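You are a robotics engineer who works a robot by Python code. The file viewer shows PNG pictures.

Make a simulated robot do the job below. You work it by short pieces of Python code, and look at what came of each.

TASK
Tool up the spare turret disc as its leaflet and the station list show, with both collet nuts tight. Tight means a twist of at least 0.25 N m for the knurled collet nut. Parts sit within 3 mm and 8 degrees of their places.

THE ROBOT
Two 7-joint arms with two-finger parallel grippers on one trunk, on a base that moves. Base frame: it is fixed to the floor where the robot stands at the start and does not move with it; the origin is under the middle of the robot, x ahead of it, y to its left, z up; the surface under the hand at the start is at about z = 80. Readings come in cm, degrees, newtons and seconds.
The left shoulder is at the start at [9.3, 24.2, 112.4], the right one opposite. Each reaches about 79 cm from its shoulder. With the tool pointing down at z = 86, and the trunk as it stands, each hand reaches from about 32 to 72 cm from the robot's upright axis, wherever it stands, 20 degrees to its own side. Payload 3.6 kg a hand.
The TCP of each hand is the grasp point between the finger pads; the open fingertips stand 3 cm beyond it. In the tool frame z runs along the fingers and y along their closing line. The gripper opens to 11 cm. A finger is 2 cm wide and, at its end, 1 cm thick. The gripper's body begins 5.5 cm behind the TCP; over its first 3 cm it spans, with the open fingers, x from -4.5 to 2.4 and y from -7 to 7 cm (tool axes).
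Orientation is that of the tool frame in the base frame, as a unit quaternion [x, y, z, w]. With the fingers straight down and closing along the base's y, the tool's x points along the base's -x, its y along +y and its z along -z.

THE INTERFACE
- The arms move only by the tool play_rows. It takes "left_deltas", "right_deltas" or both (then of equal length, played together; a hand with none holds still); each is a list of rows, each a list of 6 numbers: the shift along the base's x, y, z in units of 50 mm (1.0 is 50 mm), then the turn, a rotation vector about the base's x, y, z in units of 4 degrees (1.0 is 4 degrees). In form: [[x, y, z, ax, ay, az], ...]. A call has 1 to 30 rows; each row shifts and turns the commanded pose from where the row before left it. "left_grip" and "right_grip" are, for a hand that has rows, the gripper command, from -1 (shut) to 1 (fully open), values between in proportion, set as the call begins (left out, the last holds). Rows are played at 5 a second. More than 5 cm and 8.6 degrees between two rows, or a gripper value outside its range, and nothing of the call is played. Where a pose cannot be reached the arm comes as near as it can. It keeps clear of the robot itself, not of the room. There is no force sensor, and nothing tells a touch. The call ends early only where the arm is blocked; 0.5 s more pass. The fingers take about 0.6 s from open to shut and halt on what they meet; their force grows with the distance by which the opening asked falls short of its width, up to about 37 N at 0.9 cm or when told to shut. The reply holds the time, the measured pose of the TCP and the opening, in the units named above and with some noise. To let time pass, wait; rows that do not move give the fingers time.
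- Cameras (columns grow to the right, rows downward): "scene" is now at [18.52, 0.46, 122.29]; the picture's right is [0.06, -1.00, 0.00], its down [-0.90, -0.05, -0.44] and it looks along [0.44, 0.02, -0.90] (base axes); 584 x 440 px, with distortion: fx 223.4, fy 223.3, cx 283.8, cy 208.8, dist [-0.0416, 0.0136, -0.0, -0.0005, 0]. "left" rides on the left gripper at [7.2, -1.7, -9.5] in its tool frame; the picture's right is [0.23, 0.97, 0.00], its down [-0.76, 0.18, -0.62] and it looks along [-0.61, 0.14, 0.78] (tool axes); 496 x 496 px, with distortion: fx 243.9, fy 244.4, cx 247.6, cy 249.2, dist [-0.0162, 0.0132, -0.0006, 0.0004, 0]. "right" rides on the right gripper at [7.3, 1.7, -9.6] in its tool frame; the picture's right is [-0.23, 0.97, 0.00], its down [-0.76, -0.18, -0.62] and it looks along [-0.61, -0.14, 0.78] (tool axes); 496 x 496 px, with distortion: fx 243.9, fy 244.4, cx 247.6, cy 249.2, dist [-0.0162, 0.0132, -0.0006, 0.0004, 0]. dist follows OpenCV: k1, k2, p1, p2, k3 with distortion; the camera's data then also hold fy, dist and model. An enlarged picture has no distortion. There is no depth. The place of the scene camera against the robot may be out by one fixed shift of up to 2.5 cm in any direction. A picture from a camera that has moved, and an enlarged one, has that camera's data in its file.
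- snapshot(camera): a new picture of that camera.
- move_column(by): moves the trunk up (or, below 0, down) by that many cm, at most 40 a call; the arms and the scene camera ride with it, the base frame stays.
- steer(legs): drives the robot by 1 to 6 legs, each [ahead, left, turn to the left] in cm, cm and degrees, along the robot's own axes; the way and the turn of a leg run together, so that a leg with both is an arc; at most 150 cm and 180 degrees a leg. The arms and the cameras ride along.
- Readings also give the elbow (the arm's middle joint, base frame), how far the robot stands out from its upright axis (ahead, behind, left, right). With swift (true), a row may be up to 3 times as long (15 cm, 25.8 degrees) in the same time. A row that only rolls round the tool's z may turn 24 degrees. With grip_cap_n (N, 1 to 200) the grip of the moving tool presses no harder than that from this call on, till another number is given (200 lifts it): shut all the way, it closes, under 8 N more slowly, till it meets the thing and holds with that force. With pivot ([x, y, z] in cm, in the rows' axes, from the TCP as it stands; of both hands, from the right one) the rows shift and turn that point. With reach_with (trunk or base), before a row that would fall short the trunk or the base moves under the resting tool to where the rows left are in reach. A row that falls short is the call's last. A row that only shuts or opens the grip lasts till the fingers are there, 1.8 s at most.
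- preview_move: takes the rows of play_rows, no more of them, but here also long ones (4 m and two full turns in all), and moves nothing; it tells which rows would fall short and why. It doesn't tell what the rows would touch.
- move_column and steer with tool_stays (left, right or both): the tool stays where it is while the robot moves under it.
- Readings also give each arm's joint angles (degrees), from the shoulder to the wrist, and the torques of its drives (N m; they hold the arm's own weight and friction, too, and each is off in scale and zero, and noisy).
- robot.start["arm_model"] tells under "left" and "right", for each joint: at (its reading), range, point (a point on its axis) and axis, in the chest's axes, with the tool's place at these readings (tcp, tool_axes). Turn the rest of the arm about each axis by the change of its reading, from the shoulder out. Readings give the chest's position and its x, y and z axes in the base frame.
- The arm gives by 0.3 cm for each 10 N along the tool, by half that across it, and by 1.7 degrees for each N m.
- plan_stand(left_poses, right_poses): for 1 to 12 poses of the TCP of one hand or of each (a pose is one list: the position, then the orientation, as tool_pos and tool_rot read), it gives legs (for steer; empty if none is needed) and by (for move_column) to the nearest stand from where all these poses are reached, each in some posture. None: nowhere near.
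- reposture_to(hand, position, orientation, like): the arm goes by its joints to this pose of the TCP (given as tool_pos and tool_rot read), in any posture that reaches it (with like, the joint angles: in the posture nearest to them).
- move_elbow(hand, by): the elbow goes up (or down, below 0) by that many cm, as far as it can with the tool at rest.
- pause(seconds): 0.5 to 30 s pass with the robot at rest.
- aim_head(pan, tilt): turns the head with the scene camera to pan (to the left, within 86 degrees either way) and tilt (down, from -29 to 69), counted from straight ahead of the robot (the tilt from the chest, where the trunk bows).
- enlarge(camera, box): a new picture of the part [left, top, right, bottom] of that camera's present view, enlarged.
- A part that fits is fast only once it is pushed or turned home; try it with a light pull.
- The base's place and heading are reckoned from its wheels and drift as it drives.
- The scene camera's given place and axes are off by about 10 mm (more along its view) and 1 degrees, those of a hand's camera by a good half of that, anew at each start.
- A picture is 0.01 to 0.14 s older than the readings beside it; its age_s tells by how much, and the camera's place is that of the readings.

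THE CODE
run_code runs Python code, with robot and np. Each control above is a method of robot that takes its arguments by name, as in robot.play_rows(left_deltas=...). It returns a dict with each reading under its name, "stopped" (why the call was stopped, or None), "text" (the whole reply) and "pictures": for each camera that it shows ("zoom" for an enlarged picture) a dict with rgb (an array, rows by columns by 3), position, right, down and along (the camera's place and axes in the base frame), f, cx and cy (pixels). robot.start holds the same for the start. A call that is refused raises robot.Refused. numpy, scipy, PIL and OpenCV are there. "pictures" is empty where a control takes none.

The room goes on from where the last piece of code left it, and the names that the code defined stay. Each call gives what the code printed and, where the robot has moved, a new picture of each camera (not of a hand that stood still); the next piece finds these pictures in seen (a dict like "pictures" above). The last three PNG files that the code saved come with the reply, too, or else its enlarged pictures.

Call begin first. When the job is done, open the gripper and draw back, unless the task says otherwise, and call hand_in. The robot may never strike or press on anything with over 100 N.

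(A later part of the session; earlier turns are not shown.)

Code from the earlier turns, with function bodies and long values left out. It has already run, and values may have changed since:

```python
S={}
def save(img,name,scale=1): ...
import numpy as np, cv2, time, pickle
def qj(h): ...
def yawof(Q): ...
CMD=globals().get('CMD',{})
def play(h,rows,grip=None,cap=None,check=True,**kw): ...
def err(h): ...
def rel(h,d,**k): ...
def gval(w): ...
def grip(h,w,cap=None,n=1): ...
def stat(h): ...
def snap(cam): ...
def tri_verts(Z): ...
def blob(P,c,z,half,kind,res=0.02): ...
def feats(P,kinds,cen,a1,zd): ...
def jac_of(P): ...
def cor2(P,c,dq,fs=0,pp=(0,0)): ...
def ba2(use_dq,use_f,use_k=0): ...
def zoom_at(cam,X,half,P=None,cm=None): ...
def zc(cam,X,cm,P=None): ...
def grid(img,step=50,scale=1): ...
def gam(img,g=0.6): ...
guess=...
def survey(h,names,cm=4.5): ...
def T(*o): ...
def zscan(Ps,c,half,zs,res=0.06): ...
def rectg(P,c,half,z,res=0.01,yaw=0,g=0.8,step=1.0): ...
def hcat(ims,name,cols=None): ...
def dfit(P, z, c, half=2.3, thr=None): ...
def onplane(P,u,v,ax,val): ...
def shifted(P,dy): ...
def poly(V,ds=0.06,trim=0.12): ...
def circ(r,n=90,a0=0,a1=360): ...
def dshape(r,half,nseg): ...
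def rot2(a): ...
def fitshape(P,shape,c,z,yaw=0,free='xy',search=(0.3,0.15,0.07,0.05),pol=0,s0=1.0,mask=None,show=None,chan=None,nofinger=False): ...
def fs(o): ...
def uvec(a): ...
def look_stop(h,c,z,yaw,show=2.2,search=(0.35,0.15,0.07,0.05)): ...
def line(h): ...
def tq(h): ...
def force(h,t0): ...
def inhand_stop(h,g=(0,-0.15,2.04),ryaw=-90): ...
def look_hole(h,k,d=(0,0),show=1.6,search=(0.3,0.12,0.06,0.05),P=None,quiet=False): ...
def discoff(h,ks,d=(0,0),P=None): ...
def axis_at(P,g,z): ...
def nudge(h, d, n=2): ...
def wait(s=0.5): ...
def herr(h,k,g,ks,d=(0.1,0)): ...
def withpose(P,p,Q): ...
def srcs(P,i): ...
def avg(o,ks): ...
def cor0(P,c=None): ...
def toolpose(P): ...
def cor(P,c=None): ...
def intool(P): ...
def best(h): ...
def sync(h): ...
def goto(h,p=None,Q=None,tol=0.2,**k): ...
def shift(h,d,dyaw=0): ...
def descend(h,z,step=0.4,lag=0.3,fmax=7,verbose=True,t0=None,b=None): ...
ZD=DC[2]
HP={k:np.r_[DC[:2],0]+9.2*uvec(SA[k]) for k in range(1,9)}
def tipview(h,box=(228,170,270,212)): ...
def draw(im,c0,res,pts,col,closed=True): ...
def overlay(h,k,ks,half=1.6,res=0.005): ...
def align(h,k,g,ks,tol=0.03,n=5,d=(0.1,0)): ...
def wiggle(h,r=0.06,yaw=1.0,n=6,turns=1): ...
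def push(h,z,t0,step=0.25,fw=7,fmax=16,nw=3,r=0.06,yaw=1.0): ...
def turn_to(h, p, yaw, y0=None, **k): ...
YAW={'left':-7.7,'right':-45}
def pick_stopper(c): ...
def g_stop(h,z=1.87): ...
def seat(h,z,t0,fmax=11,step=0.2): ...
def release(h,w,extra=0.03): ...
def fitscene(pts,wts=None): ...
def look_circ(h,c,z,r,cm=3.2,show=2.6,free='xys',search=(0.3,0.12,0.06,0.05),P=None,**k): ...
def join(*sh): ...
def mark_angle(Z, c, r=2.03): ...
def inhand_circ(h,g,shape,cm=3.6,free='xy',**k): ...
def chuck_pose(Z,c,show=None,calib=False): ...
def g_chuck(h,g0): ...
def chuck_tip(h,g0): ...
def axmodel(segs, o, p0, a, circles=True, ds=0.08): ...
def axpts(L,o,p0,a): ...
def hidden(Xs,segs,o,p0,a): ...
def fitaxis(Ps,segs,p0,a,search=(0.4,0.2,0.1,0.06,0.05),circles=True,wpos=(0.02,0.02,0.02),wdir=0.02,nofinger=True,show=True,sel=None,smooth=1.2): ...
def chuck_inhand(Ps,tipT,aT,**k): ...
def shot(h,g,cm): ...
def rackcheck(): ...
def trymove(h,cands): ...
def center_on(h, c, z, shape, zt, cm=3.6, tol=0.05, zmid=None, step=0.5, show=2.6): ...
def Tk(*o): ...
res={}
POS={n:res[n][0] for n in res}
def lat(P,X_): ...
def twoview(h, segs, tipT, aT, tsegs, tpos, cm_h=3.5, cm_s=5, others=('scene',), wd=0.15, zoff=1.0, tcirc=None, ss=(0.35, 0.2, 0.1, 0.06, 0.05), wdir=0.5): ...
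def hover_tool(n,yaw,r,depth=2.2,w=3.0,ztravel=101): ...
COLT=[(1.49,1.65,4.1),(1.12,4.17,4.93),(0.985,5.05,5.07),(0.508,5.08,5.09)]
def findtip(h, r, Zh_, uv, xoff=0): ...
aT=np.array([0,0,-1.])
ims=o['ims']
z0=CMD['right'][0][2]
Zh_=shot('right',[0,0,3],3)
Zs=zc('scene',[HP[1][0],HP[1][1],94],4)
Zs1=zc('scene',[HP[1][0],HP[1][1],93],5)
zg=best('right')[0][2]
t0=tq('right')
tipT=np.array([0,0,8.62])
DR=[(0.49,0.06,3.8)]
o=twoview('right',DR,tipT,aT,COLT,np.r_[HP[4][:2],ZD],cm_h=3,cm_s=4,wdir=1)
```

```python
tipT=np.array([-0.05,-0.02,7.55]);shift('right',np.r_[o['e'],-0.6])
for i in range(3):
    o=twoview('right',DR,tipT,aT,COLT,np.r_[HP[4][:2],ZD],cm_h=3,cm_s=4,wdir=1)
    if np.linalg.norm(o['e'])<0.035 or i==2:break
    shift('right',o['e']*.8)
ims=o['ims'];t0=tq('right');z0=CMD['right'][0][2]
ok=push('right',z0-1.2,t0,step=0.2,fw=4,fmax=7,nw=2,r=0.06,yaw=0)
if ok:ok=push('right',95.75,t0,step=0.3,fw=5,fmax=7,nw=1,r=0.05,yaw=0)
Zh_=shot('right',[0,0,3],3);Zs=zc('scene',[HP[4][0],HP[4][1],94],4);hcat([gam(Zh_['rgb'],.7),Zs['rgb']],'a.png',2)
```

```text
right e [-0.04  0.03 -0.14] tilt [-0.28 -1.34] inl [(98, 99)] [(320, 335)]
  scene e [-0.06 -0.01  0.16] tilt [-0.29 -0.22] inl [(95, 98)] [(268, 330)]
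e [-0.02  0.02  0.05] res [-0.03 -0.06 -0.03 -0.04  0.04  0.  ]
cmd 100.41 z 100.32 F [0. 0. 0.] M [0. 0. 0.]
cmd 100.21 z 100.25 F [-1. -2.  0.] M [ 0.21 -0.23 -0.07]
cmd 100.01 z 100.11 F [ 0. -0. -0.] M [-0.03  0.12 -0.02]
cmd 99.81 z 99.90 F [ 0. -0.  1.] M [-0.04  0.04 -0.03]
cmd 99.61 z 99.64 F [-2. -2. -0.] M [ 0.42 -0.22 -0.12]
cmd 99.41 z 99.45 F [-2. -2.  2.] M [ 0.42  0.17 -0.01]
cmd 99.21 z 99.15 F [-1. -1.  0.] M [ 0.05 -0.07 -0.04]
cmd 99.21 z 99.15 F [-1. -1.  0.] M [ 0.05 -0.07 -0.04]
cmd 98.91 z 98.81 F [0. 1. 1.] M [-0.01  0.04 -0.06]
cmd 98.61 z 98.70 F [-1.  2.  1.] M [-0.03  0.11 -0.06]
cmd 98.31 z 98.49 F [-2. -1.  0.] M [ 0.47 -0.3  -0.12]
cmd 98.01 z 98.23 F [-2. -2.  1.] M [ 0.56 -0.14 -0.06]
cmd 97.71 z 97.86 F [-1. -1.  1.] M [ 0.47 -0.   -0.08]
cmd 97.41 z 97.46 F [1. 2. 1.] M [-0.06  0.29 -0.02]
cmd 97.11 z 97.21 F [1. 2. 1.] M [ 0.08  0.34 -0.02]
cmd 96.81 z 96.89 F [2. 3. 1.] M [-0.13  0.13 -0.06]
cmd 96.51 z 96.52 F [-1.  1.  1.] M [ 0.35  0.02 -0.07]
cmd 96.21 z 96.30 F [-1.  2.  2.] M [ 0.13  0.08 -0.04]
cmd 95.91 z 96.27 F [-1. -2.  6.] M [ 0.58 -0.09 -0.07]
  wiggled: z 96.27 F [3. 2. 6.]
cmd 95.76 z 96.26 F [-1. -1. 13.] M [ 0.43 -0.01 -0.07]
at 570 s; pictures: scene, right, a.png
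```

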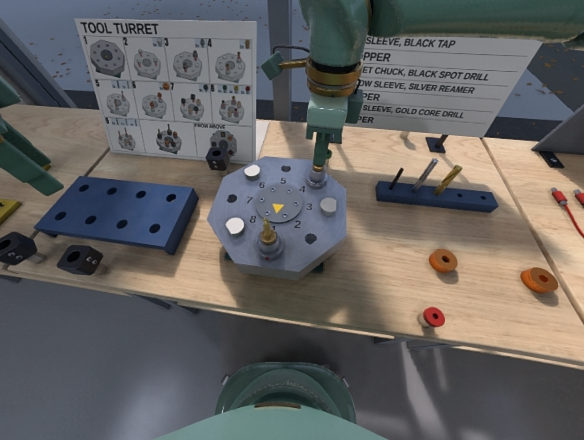

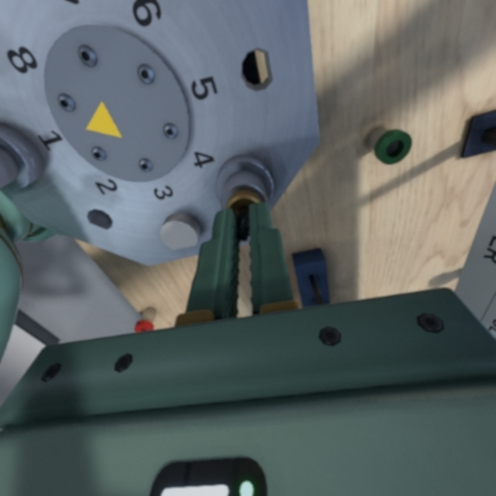

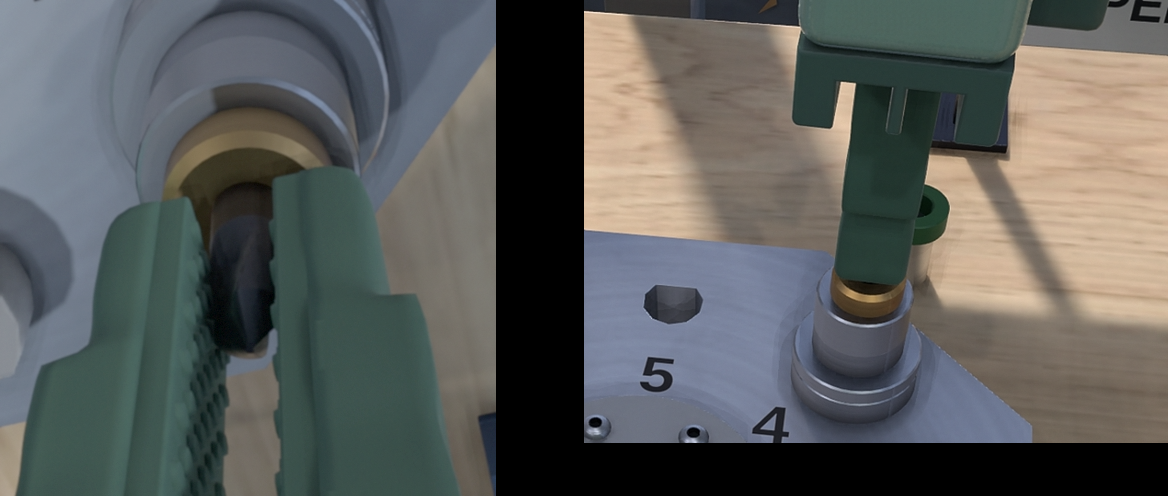

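```python
release('right',3.0);rel('right',[0,0,6],v=1.5)
turn_to('right',[31,-36,101],-100,grip=gval(8));turn_to('right',[30,-36,96],-90)
N1=survey('right',['nut1','nut2','red'],4.5)
turn_to('right',[27,-35,96],-230);stat('right');N2=survey('right',['nut1','nut2','red'],4.5)
ims=[grid(gam(V[1][k]['rgb'],.8),100) for V in(N1,N2) for k in V[1]];print(list(N1[1]),list(N2[1]))
hcat(ims,'a.png',3)
Zs=zc('scene',guess['nut1'],5);save(Zs['rgb'],'b.png')
```

```text
right p [ 27.08 -35.1   95.9 ] yaw 129.8 z [-0.  0. -1.] w 7.98 err [ 0.08 -0.1  -0.1 ] [ 0.05  0.1  -0.16] q [ 115.   90.  -97.  140. -123.  116.   62.]
['nut1', 'nut2', 'red'] ['nut1', 'nut2', 'red']
at 583 s; pictures: scene, right, a.png, b.png
```

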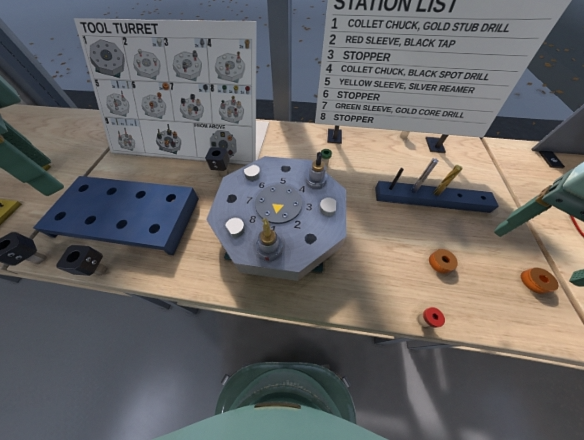

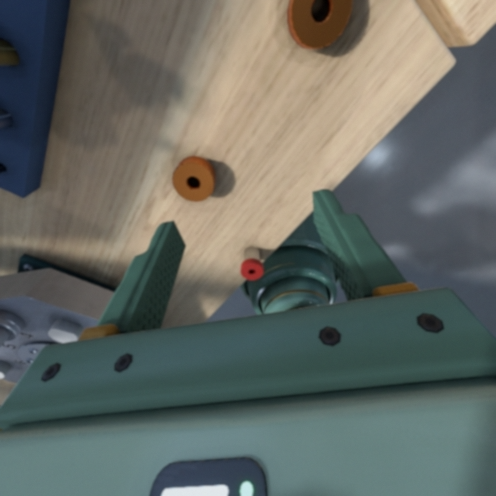

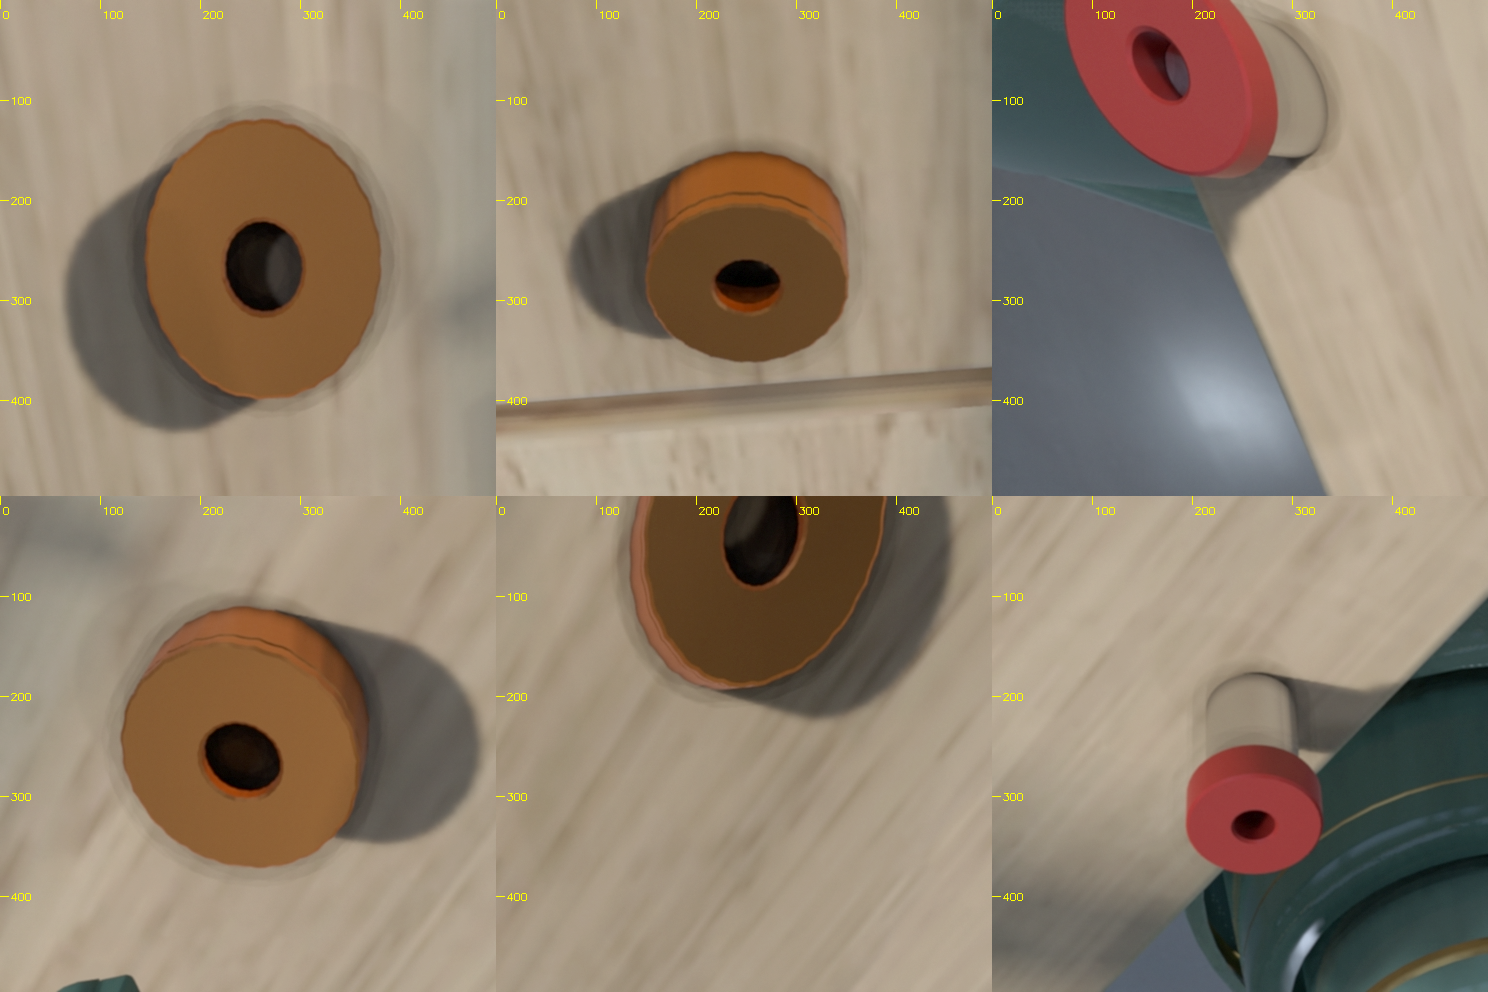

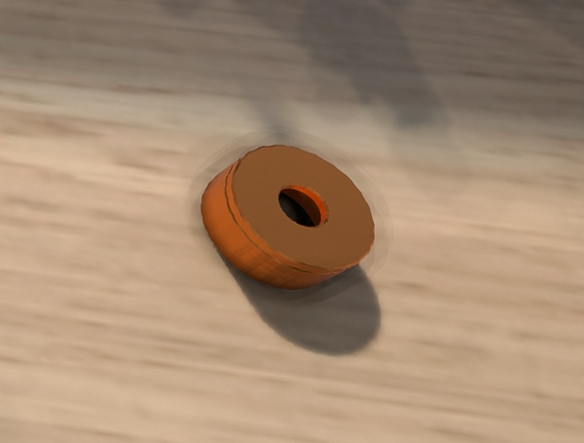

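```python
n1,n2=N1[1],N2[1]
res['nut1']=T((n1['nut1'],264,267),(n2['nut1'],240,761-496));res['nut2']=T((n1['nut2'],747-496,286),(n2['nut2'],765-496,531-496));res['red']=T((n1['red'],1161-992,66),(n2['red'],1253-992,825-496))
for n in('nut1','nut2','red'):print(n,res[n]);POS[n]=res[n][0]
ims=[]
for n,V,r in(('nut1',n1,2.2),('nut1',n2,2.2),('nut2',n1,2.2),('red',n2,1.3)):
    o=fitshape(V[n],circ(r),POS[n],POS[n][2],0,'xys',search=(.3,.15,.08,.05),show=2.8);print(fs(o),o['s']*r);ims.append(o['im'])
hcat(ims,'a.png')
f=fitaxis([n2['nut1'],n1['nut2']][:1],[(2.2,0.05,2.4)],np.r_[POS['nut1'][:2],80],[0,0,1],wdir=5);print(f['p'],f['inl']);hcat(f['ims'],'b.png')
```

```text
nut1 (array([ 30.64, -30.75,  82.19]), [0.07, 0.07])
nut2 (array([ 26.96, -46.52,  82.2 ]), [0.07, 0.07])
red (array([ 20.69, -24.22,  84.09]), [0.07, 0.07])
c [ 30.68 -30.76  82.19] yaw 0.0 s 0.936 inl 1.00 c3 [ 30.6  -30.9   80.59] 2.0582434259269573
c [ 30.55 -30.76  82.19] yaw 0.0 s 0.936 inl 0.92 c3 [ 30.56 -30.    80.62] 2.0602929463000272
c [ 27.09 -46.41  82.2 ] yaw 0.0 s 0.969 inl 0.66 c3 [ 26.94 -46.97  81.46] 2.132176334808696
c [ 20.57 -24.15  84.09] yaw 0.0 s 1.031 inl 0.89 c3 [ 20.87 -24.68  84.72] 1.3402455839661218
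[ 30.57 -29.98  78.19] [(201, 206)]
at 583 s; pictures: a.png, b.png
```

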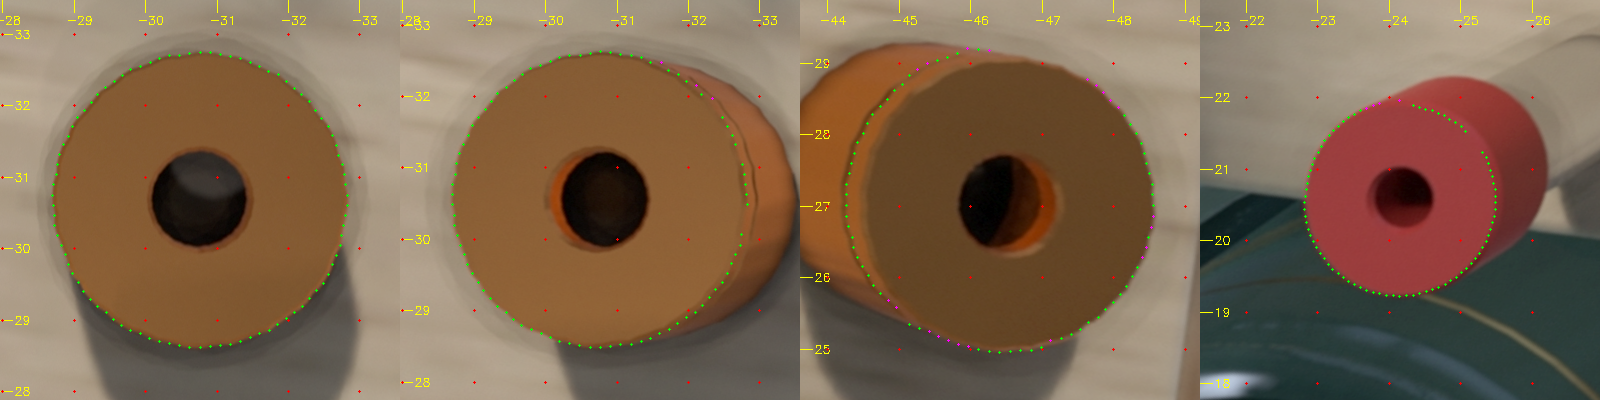

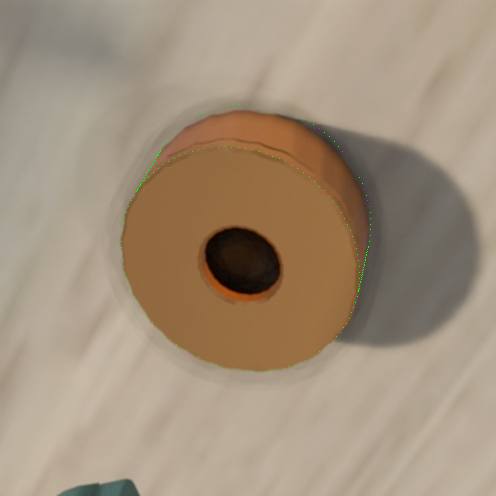

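```python
NUTTOP=circ(2.06,120)
def pick_nut(n,yaw):
    h='right';c=POS[n];turn_to(h,[c[0],c[1],92],yaw,grip=gval(6.0));goto(h,[c[0],c[1],87.5],v=1.5)
    o=look_circ(h,c,82.19,NUTTOP,cm=3.6);o=center_on(h,o['c'],82.19,NUTTOP,83.45,cm=3.6)
    print('width',grip(h,0,cap=18));o1=inhand_circ(h,[0,0,1.25],NUTTOP,free='xys')
    rel(h,[0,0,2],v=0.7);rel(h,[0,0,17],v=2.2);return o1
o1=pick_nut('nut1',-120)
turn_to('right',[HP[1][0],HP[1][1],102.5],-180,v=2);stat('right')
o2=inhand_circ('right',o1['tool3'],NUTTOP,free='xys')
Zh_=shot('right',[0,0,4],4.5);Zs=zc('scene',[HP[1][0],HP[1][1],96],5);hcat([gam(Zh_['rgb'],.7),Zs['rgb']],'a.png',2)
```

```text
c [ 30.66 -30.64  82.19] yaw 0.0 s 1.003 inl 0.73 c3 [ 30.68 -30.63  82.23] tool [0.22 0.08 5.31] tool3 [0.24 0.09 5.27]
c [ 30.66 -30.64  82.19] yaw 0.0 s 1.000 inl 0.73 c3 [ 30.66 -30.64  82.19] tool [0.22 0.08 5.31] tool3 [0.22 0.08 5.31]
cmd 83.45 z 83.40 lag -0.04 F [-1. -2. -0.]
free
c [ 30.72 -30.53  82.19] yaw 0.0 s 1.000 inl 0.61 c3 [ 30.72 -30.53  82.19] tool [0.14 0.09 1.19] tool3 [0.14 0.09 1.19]
c [ 30.76 -30.5   82.19] yaw 0.0 s 1.000 inl 0.59 c3 [ 30.76 -30.5   82.19] tool [-0.07 -0.05  1.24] tool3 [-0.07 -0.05  1.24]
c [ 30.76 -30.48  82.19] yaw 0.0 s 1.000 inl 0.62 c3 [ 30.76 -30.48  82.19] tool [0.03 0.06 1.1 ] tool3 [0.03 0.06 1.1 ]
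width 4.12
c [ 30.66 -30.57  82.08] yaw 0.0 s 1.031 inl 0.52 c3 [ 30.82 -30.4   82.4 ] tool [-0.09  0.01  1.25] tool3 [0.13 0.06 0.93]
right p [ 30.5    1.75 102.44] yaw 179.8 z [ 0. -0. -1.] w 4.06 err [ 0.14  0.04 -0.06] [-0.23 -0.11 -0.23] q [ 108.    9.  -80.  112. -122.  122.   62.]
c [ 30.46   1.75 101.57] yaw 0.0 s 0.941 inl 0.58 c3 [ 30.     1.86 100.93] tool [0.02 0.05 0.93] tool3 [-0.44 -0.06  1.58]
at 602 s; pictures: scene, right, a.png
```

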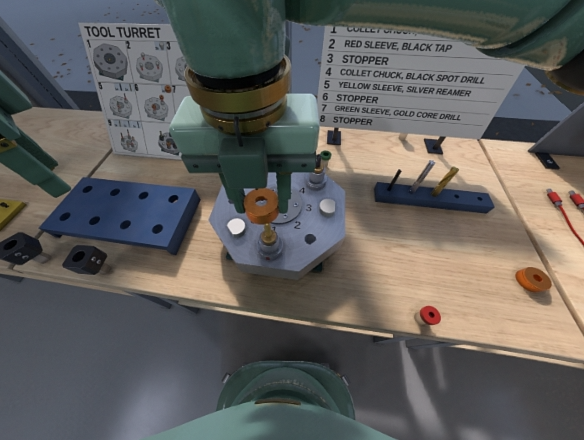

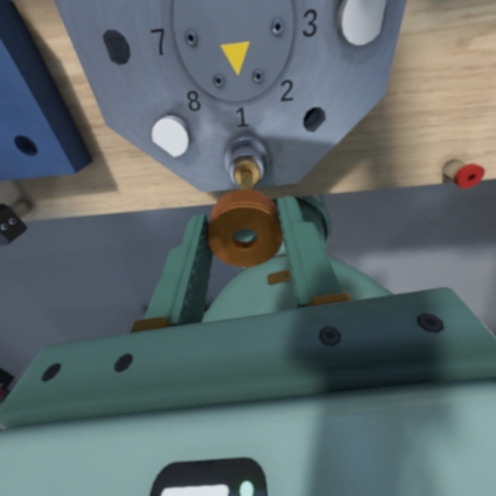

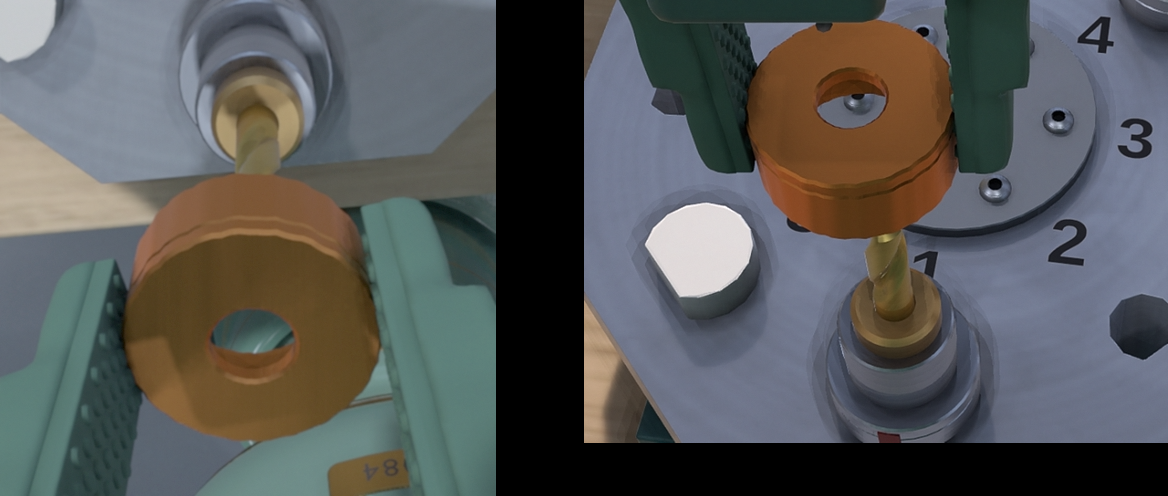

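```python
NUT=[(2.06,0.05,2.15),(0.72,2.18,2.2)]
tp,tR=toolpose(Zh_)
for Z_ in(Zh_,Zs):
    f=fitaxis([Z_],NUT,tp+tR@np.array([0,0,3.45]),[0,0,1],search=(0.4,0.3,0.15,0.08,0.06),wpos=(.03,.03,.03),wdir=0.05);print(Z_['cam'],tR.T@(f['p']-tp),np.degrees(f['a'][:2]),f['inl'])
    if Z_ is Zh_:ims=f['ims']
hcat(ims+f['ims']+[o1['im']],'a.png')
```

```text
right [-0.35 -0.09  3.65] [-1.04 -0.6 ] [(152, 178)]
scene [-0.11 -0.1   3.88] [-0.22 -1.03] [(165, 215)]
at 602 s; pictures: a.png
```

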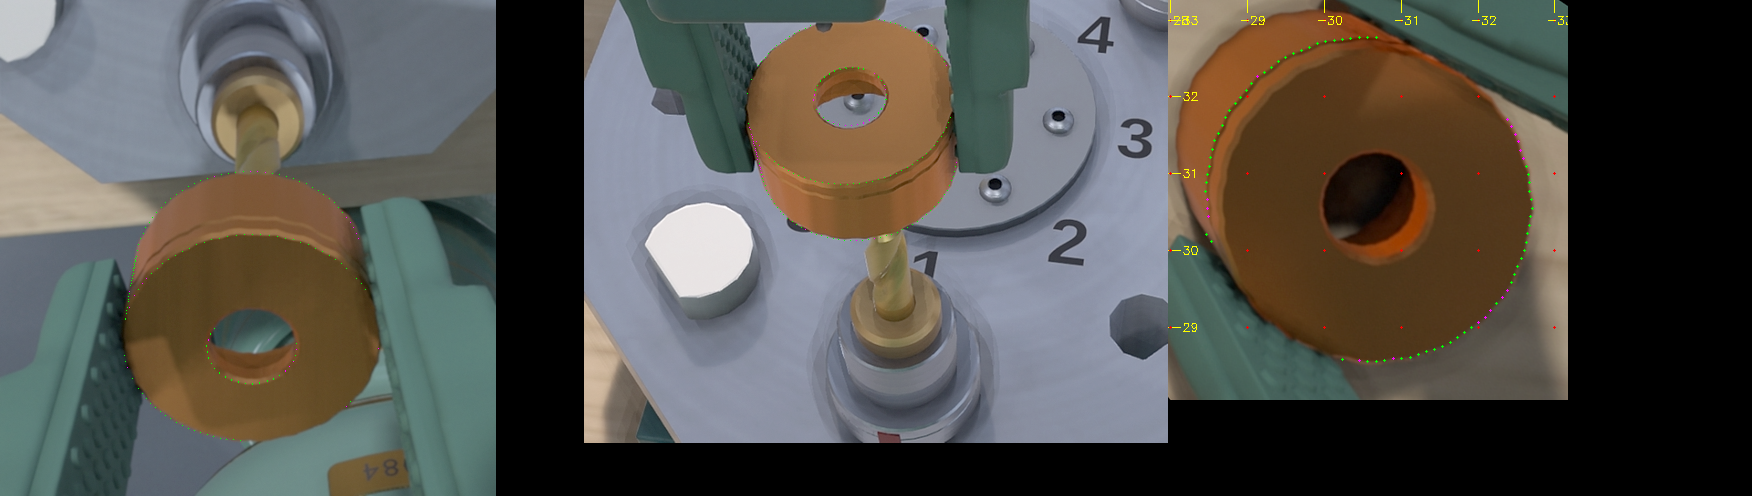

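```python
tipT=np.array([-0.27,-0.06,3.5])
CHT=[(2.08,0.05,1.6),(1.49,1.65,4.1),(1.12,4.17,4.93),(0.985,5.05,5.07)]
def nutview(k,tipT):
    return twoview('right',NUT,tipT,aT,CHT,np.r_[HP[k][:2],ZD],cm_h=4.5,cm_s=5.5,wdir=1,zoff=0)
o=nutview(1,tipT);shift('right',np.r_[o['e'],-1.5]);t0=tq('right')
o=nutview(1,tipT);ims=o['ims'];shift('right',o['e']*.8)
ok=descend('right',96.6,step=0.5,fmax=4,lag=0.25,verbose=True)
o=nutview(1,tipT);hcat(ims+o['ims'],'a.png',2)
```

```text
right e [ 0.05 -0.21 -6.57] tilt [-0.49 -1.02] inl [(148, 149)] [(377, 450)]
  scene e [ 0.06 -0.2  -6.28] tilt [-0.28 -0.89] inl [(180, 210)] [(373, 451)]
e [ 0.13 -0.21 -6.42] res [ 0.02 -0.01 -0.03  0.02  0.02  0.  ]
  right e [-0.04  0.02 -4.86] tilt [-0.43 -0.88] inl [(158, 160)] [(334, 386)]
  scene e [-0.02  0.04 -4.71] tilt [-0.56 -0.83] inl [(180, 199)] [(354, 437)]
e [ 0.01  0.03 -4.77] res [ 0.02 -0.01 -0.01  0.02  0.01  0.  ]
cmd 100.50 z 100.55 lag 0.08 F [-0.  2.  1.]
cmd 100.00 z 99.99 lag 0.02 F [1. 1. 2.]
cmd 99.50 z 99.45 lag -0.02 F [-1.  1.  0.]
cmd 99.00 z 98.97 lag -0.00 F [-0.  2.  0.]
cmd 98.50 z 98.41 lag -0.06 F [1. 2. 0.]
cmd 98.00 z 97.91 lag -0.06 F [1. 2. 2.]
cmd 97.50 z 97.42 lag -0.05 F [ 0.  2. -0.]
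cmd 97.00 z 96.92 lag -0.05 F [2. 0. 0.]
cmd 96.60 z 96.55 lag -0.02 F [2. 1. 1.]
free
  right e [ 0.05 -0.04 -0.22] tilt [ 0.35 -1.55] inl [(178, 183)] [(188, 192)]
  scene e [ 0.09 -0.05 -0.5 ] tilt [-2.57 -1.67] inl [(148, 158)] [(184, 207)]
e [-0.   -0.05 -0.31] res [-0.02  0.    0.02 -0.02 -0.01 -0.  ]
at 608 s; pictures: scene, right, a.png
```

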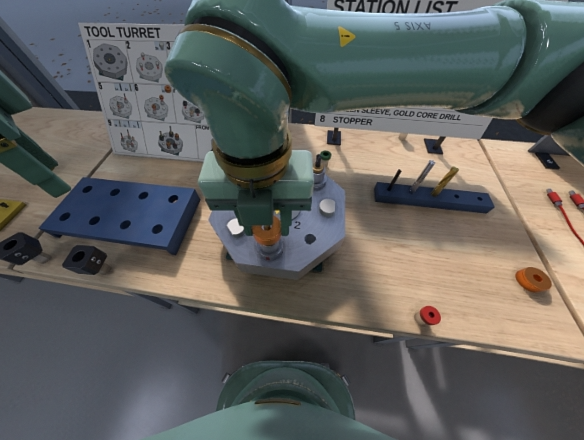

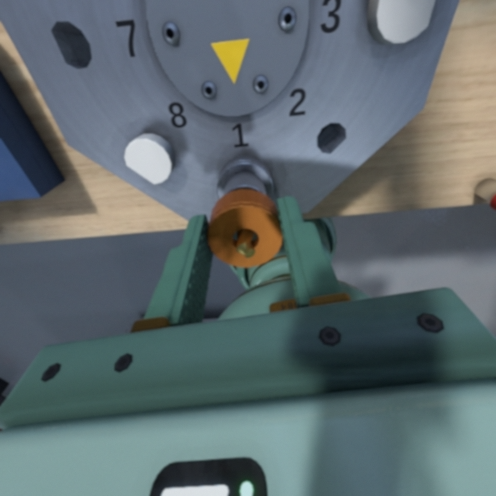

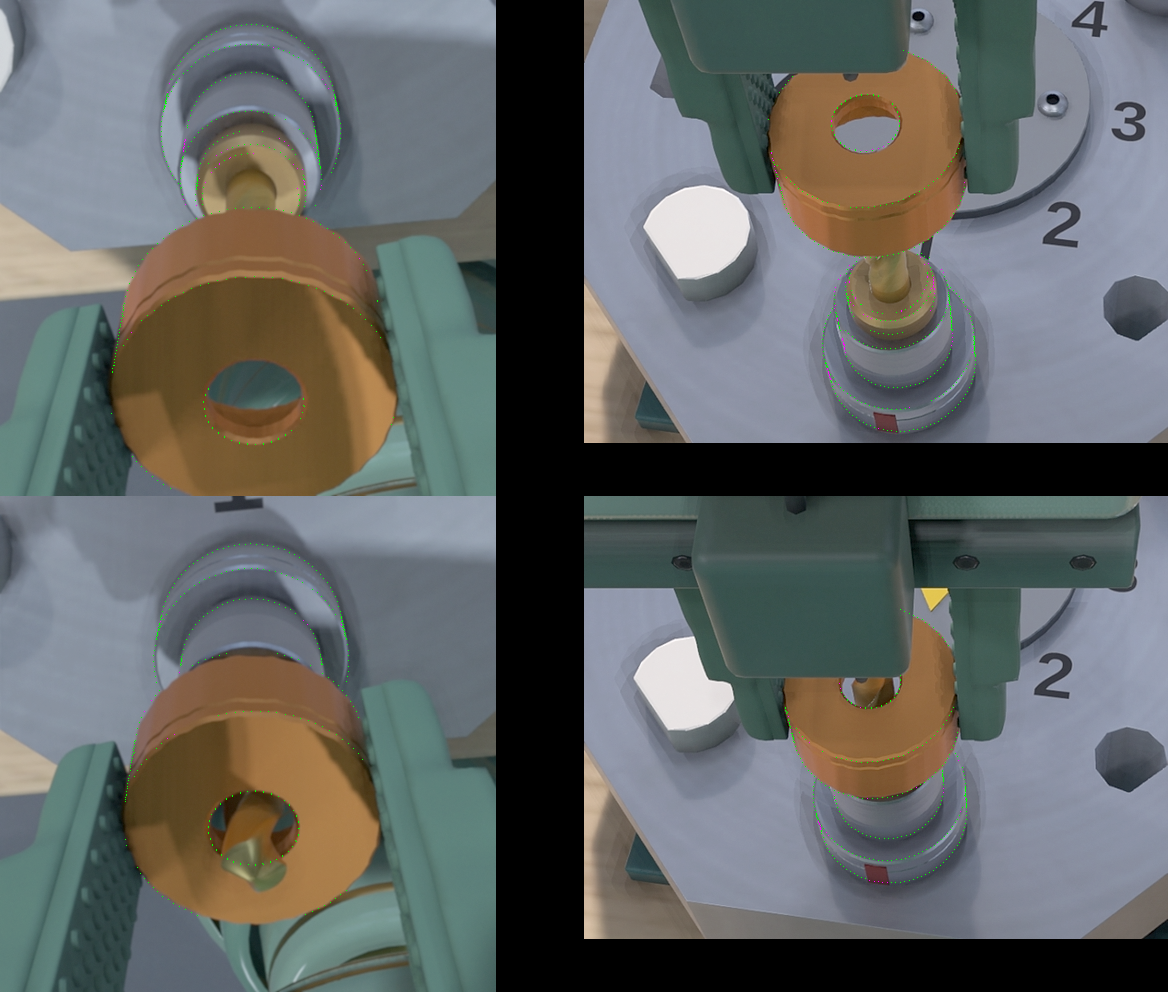

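```python
shift('right',o['e']*.8)
ok=push('right',93.8,t0,step=0.15,fw=4,fmax=6.5,nw=1,r=0.05,yaw=0)
o=nutview(1,tipT);hcat(o['ims'],'a.png',2);stat('right')
```

```text
cmd 96.60 z 96.51 F [ 3. -0.  0.] M [-0.08  0.4   0.05]
cmd 96.45 z 96.30 F [ 3. -1. -0.] M [0.09 0.48 0.04]
cmd 96.30 z 96.19 F [ 2. -2.  0.] M [0.25 0.35 0.03]
cmd 96.15 z 95.96 F [ 4. -1. -0.] M [-0.    0.51  0.01]
cmd 96.00 z 95.96 F [3. 1. 0.] M [-0.2   0.36  0.03]
cmd 95.85 z 95.77 F [ 4. -2.  0.] M [0.3  0.69 0.05]
cmd 95.70 z 95.61 F [ 4. -2.  0.] M [0.2  0.63 0.08]
cmd 95.55 z 95.47 F [ 4. -2.  0.] M [0.24 0.65 0.08]
cmd 95.40 z 95.37 F [ 4. -3. -0.] M [0.4  0.59 0.06]
cmd 95.25 z 95.26 F [ 4. -1. -0.] M [0.02 0.63 0.07]
cmd 95.10 z 94.97 F [ 4.  0. -0.] M [-0.12  0.63  0.06]
cmd 94.95 z 94.84 F [ 3. -1.  0.] M [ 0.04  0.29 -0.03]
cmd 94.80 z 94.82 F [ 6. -3. -2.] M [0.45 0.46 0.04]
cmd 94.65 z 94.69 F [ 6. -3. -2.] M [0.26 0.41 0.01]
cmd 94.50 z 94.66 F [ 5. -2.  3.] M [-0.1   0.07 -0.02]
cmd 94.35 z 94.67 F [6. 1. 7.] M [-0.13  0.39  0.07]
  wiggled: z 94.68 F [ 7. -3.  3.]
cmd 94.20 z 94.64 F [10. -5. 13.] M [0.3  0.59 0.12]
  wiggled: z 94.66 F [ 7. -3. 12.]
  right e [ 0.05 -0.04  1.55] tilt [ 2.14 -1.31] inl [(165, 167)] [(154, 156)]
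  scene e [0.14 0.03 1.14] tilt [-3.18 -0.92] inl [(129, 131)] [(144, 164)]
e [-0.02 -0.02  1.45] res [ 0.01 -0.01  0.02  0.01  0.   -0.01]
right p [30.4   1.74 94.67] yaw 179.8 z [ 0. -0. -1.] w 4.04 err [-0.1   0.25  0.47] [ 0.   -0.23 -0.23] q [  99.   10.  -87.  114. -129.  115.   66.]
at 620 s; pictures: scene, right, a.png
```

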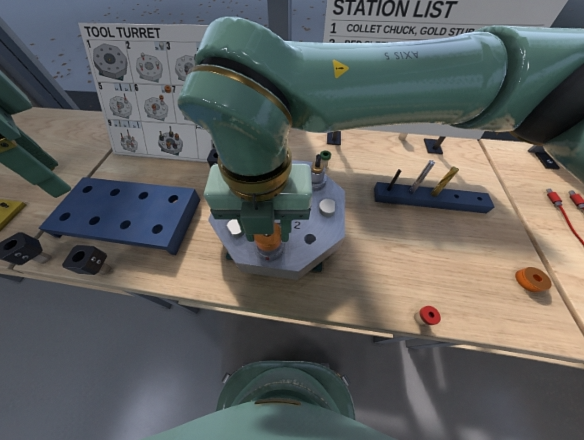

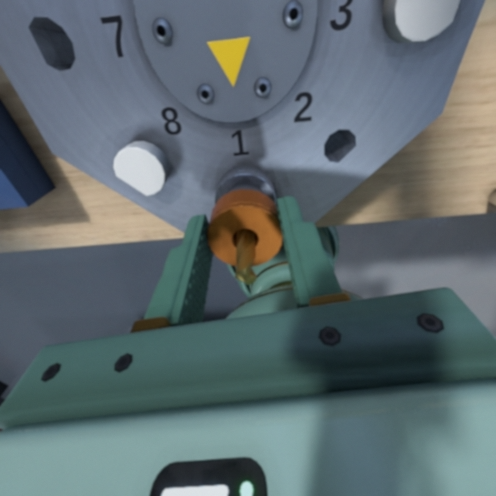

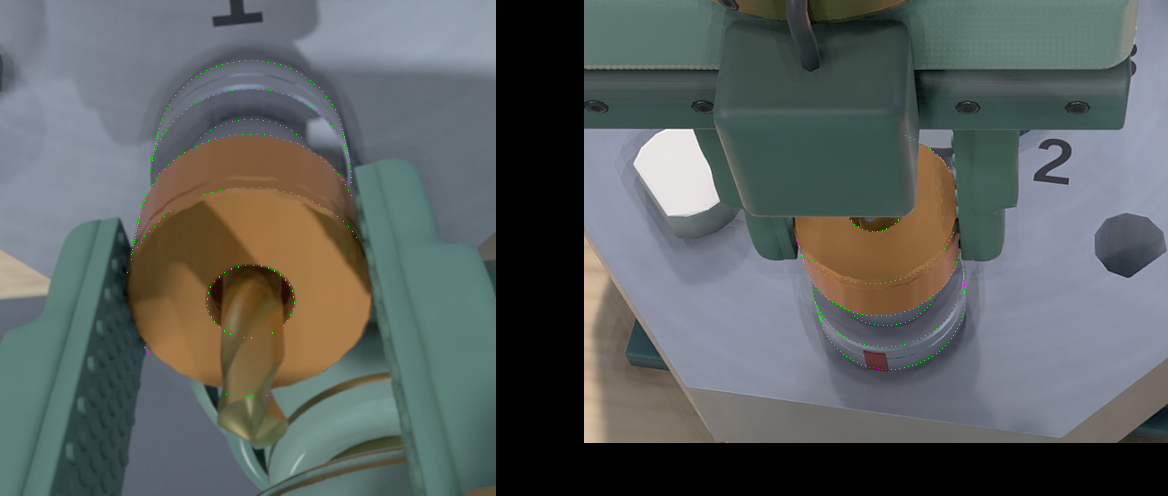

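```python
release('right',6.0,0.0)
NUTH=circ(0.70,60)
def nut_center(k,ztop):
    h='right';P=snap(h);c=np.r_[HP[k][:2],ztop];Z=zc(h,c-[0,0,1],3.8,P);tp,tR=toolpose(Z)
    f=fitaxis([Z],NUT,c-[0,0,2.2],[0,0,1],search=(0.3,0.15,0.08,0.06),wpos=(.03,.03,.03),wdir=1.5)
    ft=fitaxis([Z],[(2.08,0.05,1.6)],np.r_[HP[k][:2],ZD],[0,0,1],search=(0.3,0.15,0.08,0.05),wpos=(.03,.03,.5),wdir=5,sel=lambda L,Xs,P_:~hidden(Xs,[(2.2,0,2.2)],cor(Z)['position'],f['p'],f['a']))
    o=cor(Z)['position'];top=f['p']+2.2*f['a'];d=top-o;t=((ft['p']-o)[:2]@d[:2])/(d[:2]@d[:2]);top2=o+t*d
    ax=tp+tR[:,2]*(top2[2]-1-tp[2])/tR[2,2];e=(top2-ax)[:2]
    print('nut top (size)',top,'(on axis)',top2,'above disc %.2f'%(top2[2]-ft['p'][2]),'e',e,f['inl'],ft['inl']);im=f['ims'][0];kk=(ft['ims'][0]!=gam(Z['rgb'],.7)).any(2);im[kk]=ft['ims'][0][kk]
    return e,top2,im
e,top,im1=nut_center(1,93.3);shift('right',e)
def roll(h,deg,dz=0,step=20):
    n=int(np.ceil(abs(deg)/step-1e-9));rows=[[0,0,dz/5/n,0,0,deg/4/n]]*n
    r=play(h,[list(map(float,x)) for x in rows],check=True);YAW[h]+=deg;return r
for i in range(5):
    roll('right',20);print(YAW['right'],best('right')[0],qj('right').round(),tq('right'))
e,top,im2=nut_center(1,93.3);hcat([im1,im2],'a.png')
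```

```text
nut top (size) [30.19  1.79 93.16] (on axis) [30.2   1.79 93.17] above disc 5.68 e [-0.27  0.04] [(192, 226)] [(124, 129)]
-160 [30.05  1.81 94.59] [ 102.   10.  -89.  115. -125.  111.   48.] [17.33  0.97  5.09  0.77 -0.21  0.03  0.02]
-140 [30.11  1.86 94.58] [ 104.   10.  -91.  114. -122.  107.   30.] [18.35  0.15  4.38  0.17 -0.01  0.12 -0.01]
-120 [30.    1.77 94.67] [ 106.   10.  -93.  115. -120.  105.   12.] [17.88  1.69  4.39  0.74 -0.08  0.01  0.  ]
-100 [30.1   1.82 94.63] [ 108.   10.  -94.  115. -117.  101.   -7.] [17.71  0.82  4.92  0.6  -0.06  0.09  0.04]
-80 [30.06  1.86 94.61] [ 110.   10.  -96.  115. -114.   98.  -26.] [18.53  0.66  4.42  0.24 -0.06  0.04  0.02]
nut top (size) [30.21  1.7  93.3 ] (on axis) [30.21  1.66 93.25] above disc 5.68 e [ 0.18 -0.17] [(228, 257)] [(125, 130)]
at 626 s; pictures: scene, right, a.png
```

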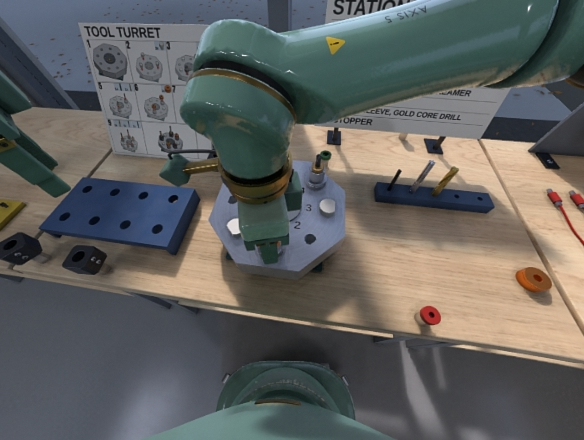

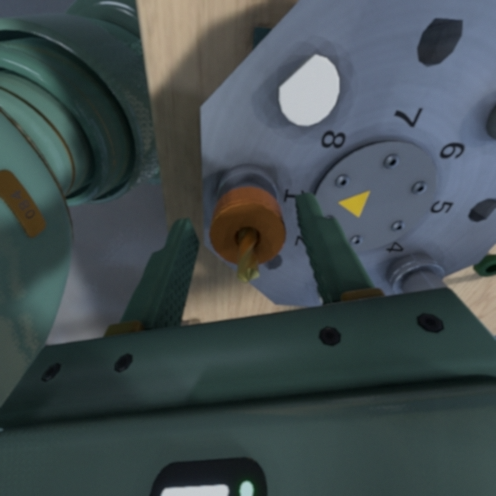

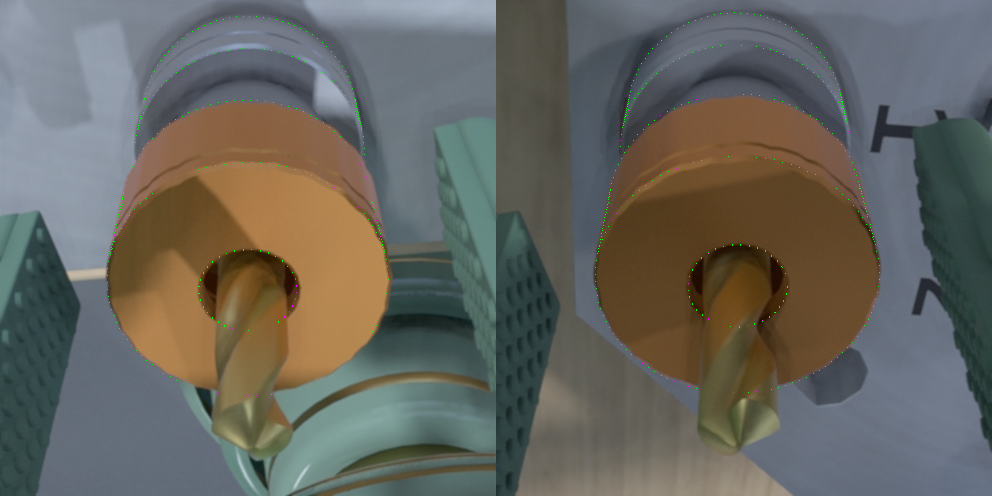

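```python
shift('right',[0.17,-0.02,0]);roll('right',20);roll('right',-20);t0=tq('right')
print(grip('right',0,cap=20));print(force('right',t0),best('right')[0])
def screw(h,deg,t0,step=20,tmax=0.45,fz=(2,6),verbose=True):
    done=0;m=0
    while done<deg-1e-6:
        F=force(h,t0);dz=-0.06 if F[2]<fz[0] else (0.05 if F[2]>fz[1] else 0)
        d=min(step,deg-done);roll(h,-d,dz);done+=d;F=force(h,t0);m=tq(h)[6]-t0[6]
        if verbose:print('yaw %.0f cmdz %.2f z %.2f F %s tq7 %.2f yawerr %.1f w %.2f'%(YAW[h],CMD[h][0][2],best(h)[0][2],F[:3].round(0),m,(yawof(best(h)[1])-YAW[h]+180)%360-180,S[h+'_width']))
        if abs(m)>tmax:break
        if abs(m)>0.15:step=min(step,5)
    return done,m
Za=shot('right',[0,0,2.5],3.8)
print(screw('right',180,t0))
Zb=shot('right',[0,0,2.5],3.8);hcat([gam(Za['rgb'],.7),gam(Zb['rgb'],.7)],'a.png')
```

```text
4.15
[-1.61 -1.26 -0.29  0.3   0.14  0.02] [30.32  1.73 94.58]
yaw -100 cmdz 94.60 z 94.57 F [-2.  1.  0.] tq7 0.06 yawerr 0.2 w 4.15
yaw -120 cmdz 94.54 z 94.54 F [-1. -2.  2.] tq7 0.05 yawerr -0.4 w 4.15
yaw -140 cmdz 94.54 z 94.53 F [-3. -0.  3.] tq7 0.09 yawerr 0.1 w 4.15
yaw -160 cmdz 94.54 z 94.70 F [-0. -6.  3.] tq7 0.08 yawerr -0.4 w 4.15
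yaw -180 cmdz 94.54 z 94.69 F [ 1. -3.  2.] tq7 0.06 yawerr 0.1 w 4.15
yaw -200 cmdz 94.54 z 94.67 F [ 2. -4.  3.] tq7 0.04 yawerr -0.0 w 4.15
yaw -220 cmdz 94.54 z 94.66 F [ 2. -3.  3.] tq7 0.09 yawerr -0.2 w 4.15
yaw -240 cmdz 94.54 z 94.66 F [ 2. -6.  0.] tq7 0.04 yawerr -0.3 w 4.15
yaw -260 cmdz 94.48 z 94.67 F [ 2. -7.  3.] tq7 0.02 yawerr 0.1 w 4.15
(180, np.float64(0.02))
at 636 s; pictures: scene, right, a.png
```

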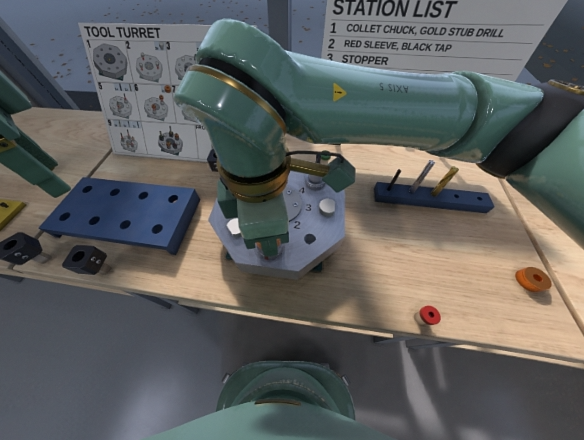

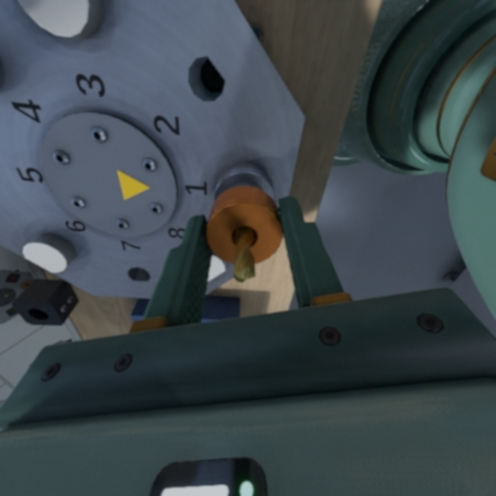

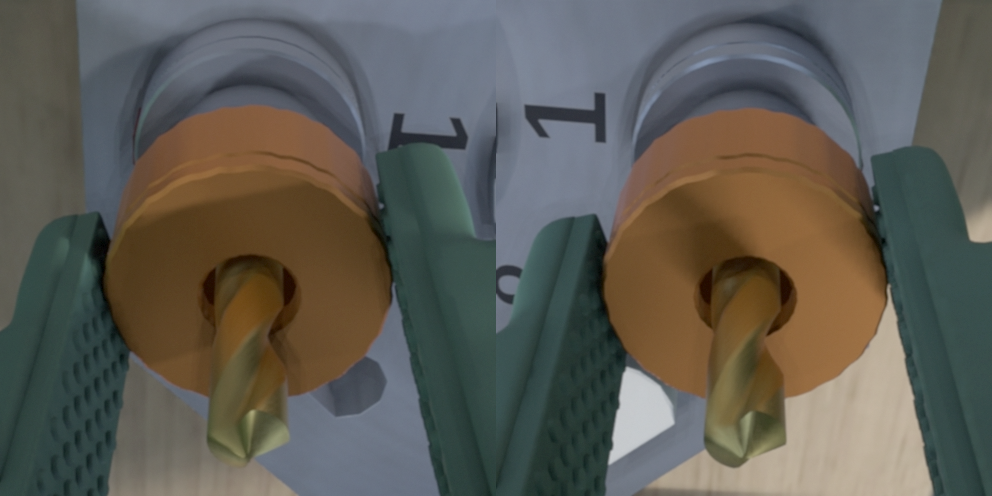

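```python
def regrip(h,back,zc_,w=6.0,cap=20):
    release(h,w,0.0);roll(h,back+15,zc_-CMD[h][0][2]);roll(h,-15);t0=tq(h);return t0
shift('right',[0.02,-0.05,0])
for i in range(2):
    t0=regrip('right',180,94.66);e,top,im=nut_center(1,93.3)
    grip('right',0,cap=20);shift('right',[0,0,-0.15]);print(screw('right',180,t0,step=30,fz=(4,8)))
    if abs(tq('right')[6]-t0[6])>0.15:break
Zb=shot('right',[0,0,2.5],3.8);hcat([im,gam(Zb['rgb'],.7)],'a.png')
```

```text
nut top (size) [30.18  1.6  93.2 ] (on axis) [30.19  1.66 93.28] above disc 6.02 e [-0.03  0.03] [(236, 259)] [(106, 120)]
yaw -110 cmdz 94.51 z 94.44 F [-1.  1.  3.] tq7 0.06 yawerr -0.2 w 4.17
yaw -140 cmdz 94.45 z 94.46 F [ 0. -0.  3.] tq7 0.05 yawerr -0.1 w 4.17
yaw -170 cmdz 94.39 z 94.41 F [0. 5. 4.] tq7 0.01 yawerr 0.2 w 4.17
yaw -200 cmdz 94.33 z 94.53 F [2. 4. 8.] tq7 0.02 yawerr 0.0 w 4.17
yaw -230 cmdz 94.33 z 94.52 F [-1.  2.  8.] tq7 0.03 yawerr -0.0 w 4.17
yaw -260 cmdz 94.33 z 94.52 F [3. 3. 7.] tq7 0.01 yawerr 0.0 w 4.14
(180, np.float64(0.010000000000000002))
nut top (size) [30.2   1.61 93.16] (on axis) [30.21  1.65 93.21] above disc 5.96 e [-0.19  0.1 ] [(240, 262)] [(102, 119)]
yaw -110 cmdz 94.45 z 94.43 F [-4.  1.  2.] tq7 0.02 yawerr 0.0 w 4.13
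yaw -140 cmdz 94.39 z 94.42 F [-3.  3.  2.] tq7 0.07 yawerr 0.0 w 4.13
yaw -170 cmdz 94.33 z 94.40 F [-5.  5.  4.] tq7 0.00 yawerr 0.3 w 4.09
yaw -200 cmdz 94.33 z 94.39 F [1. 4. 3.] tq7 -0.08 yawerr -0.2 w 4.04
yaw -230 cmdz 94.27 z 94.37 F [ 2. -1.  2.] tq7 0.03 yawerr -0.0 w 4.06
yaw -260 cmdz 94.21 z 94.27 F [ 4. -2.  5.] tq7 0.06 yawerr 0.1 w 4.06
(180, np.float64(0.06))
at 659 s; pictures: scene, a.png
```

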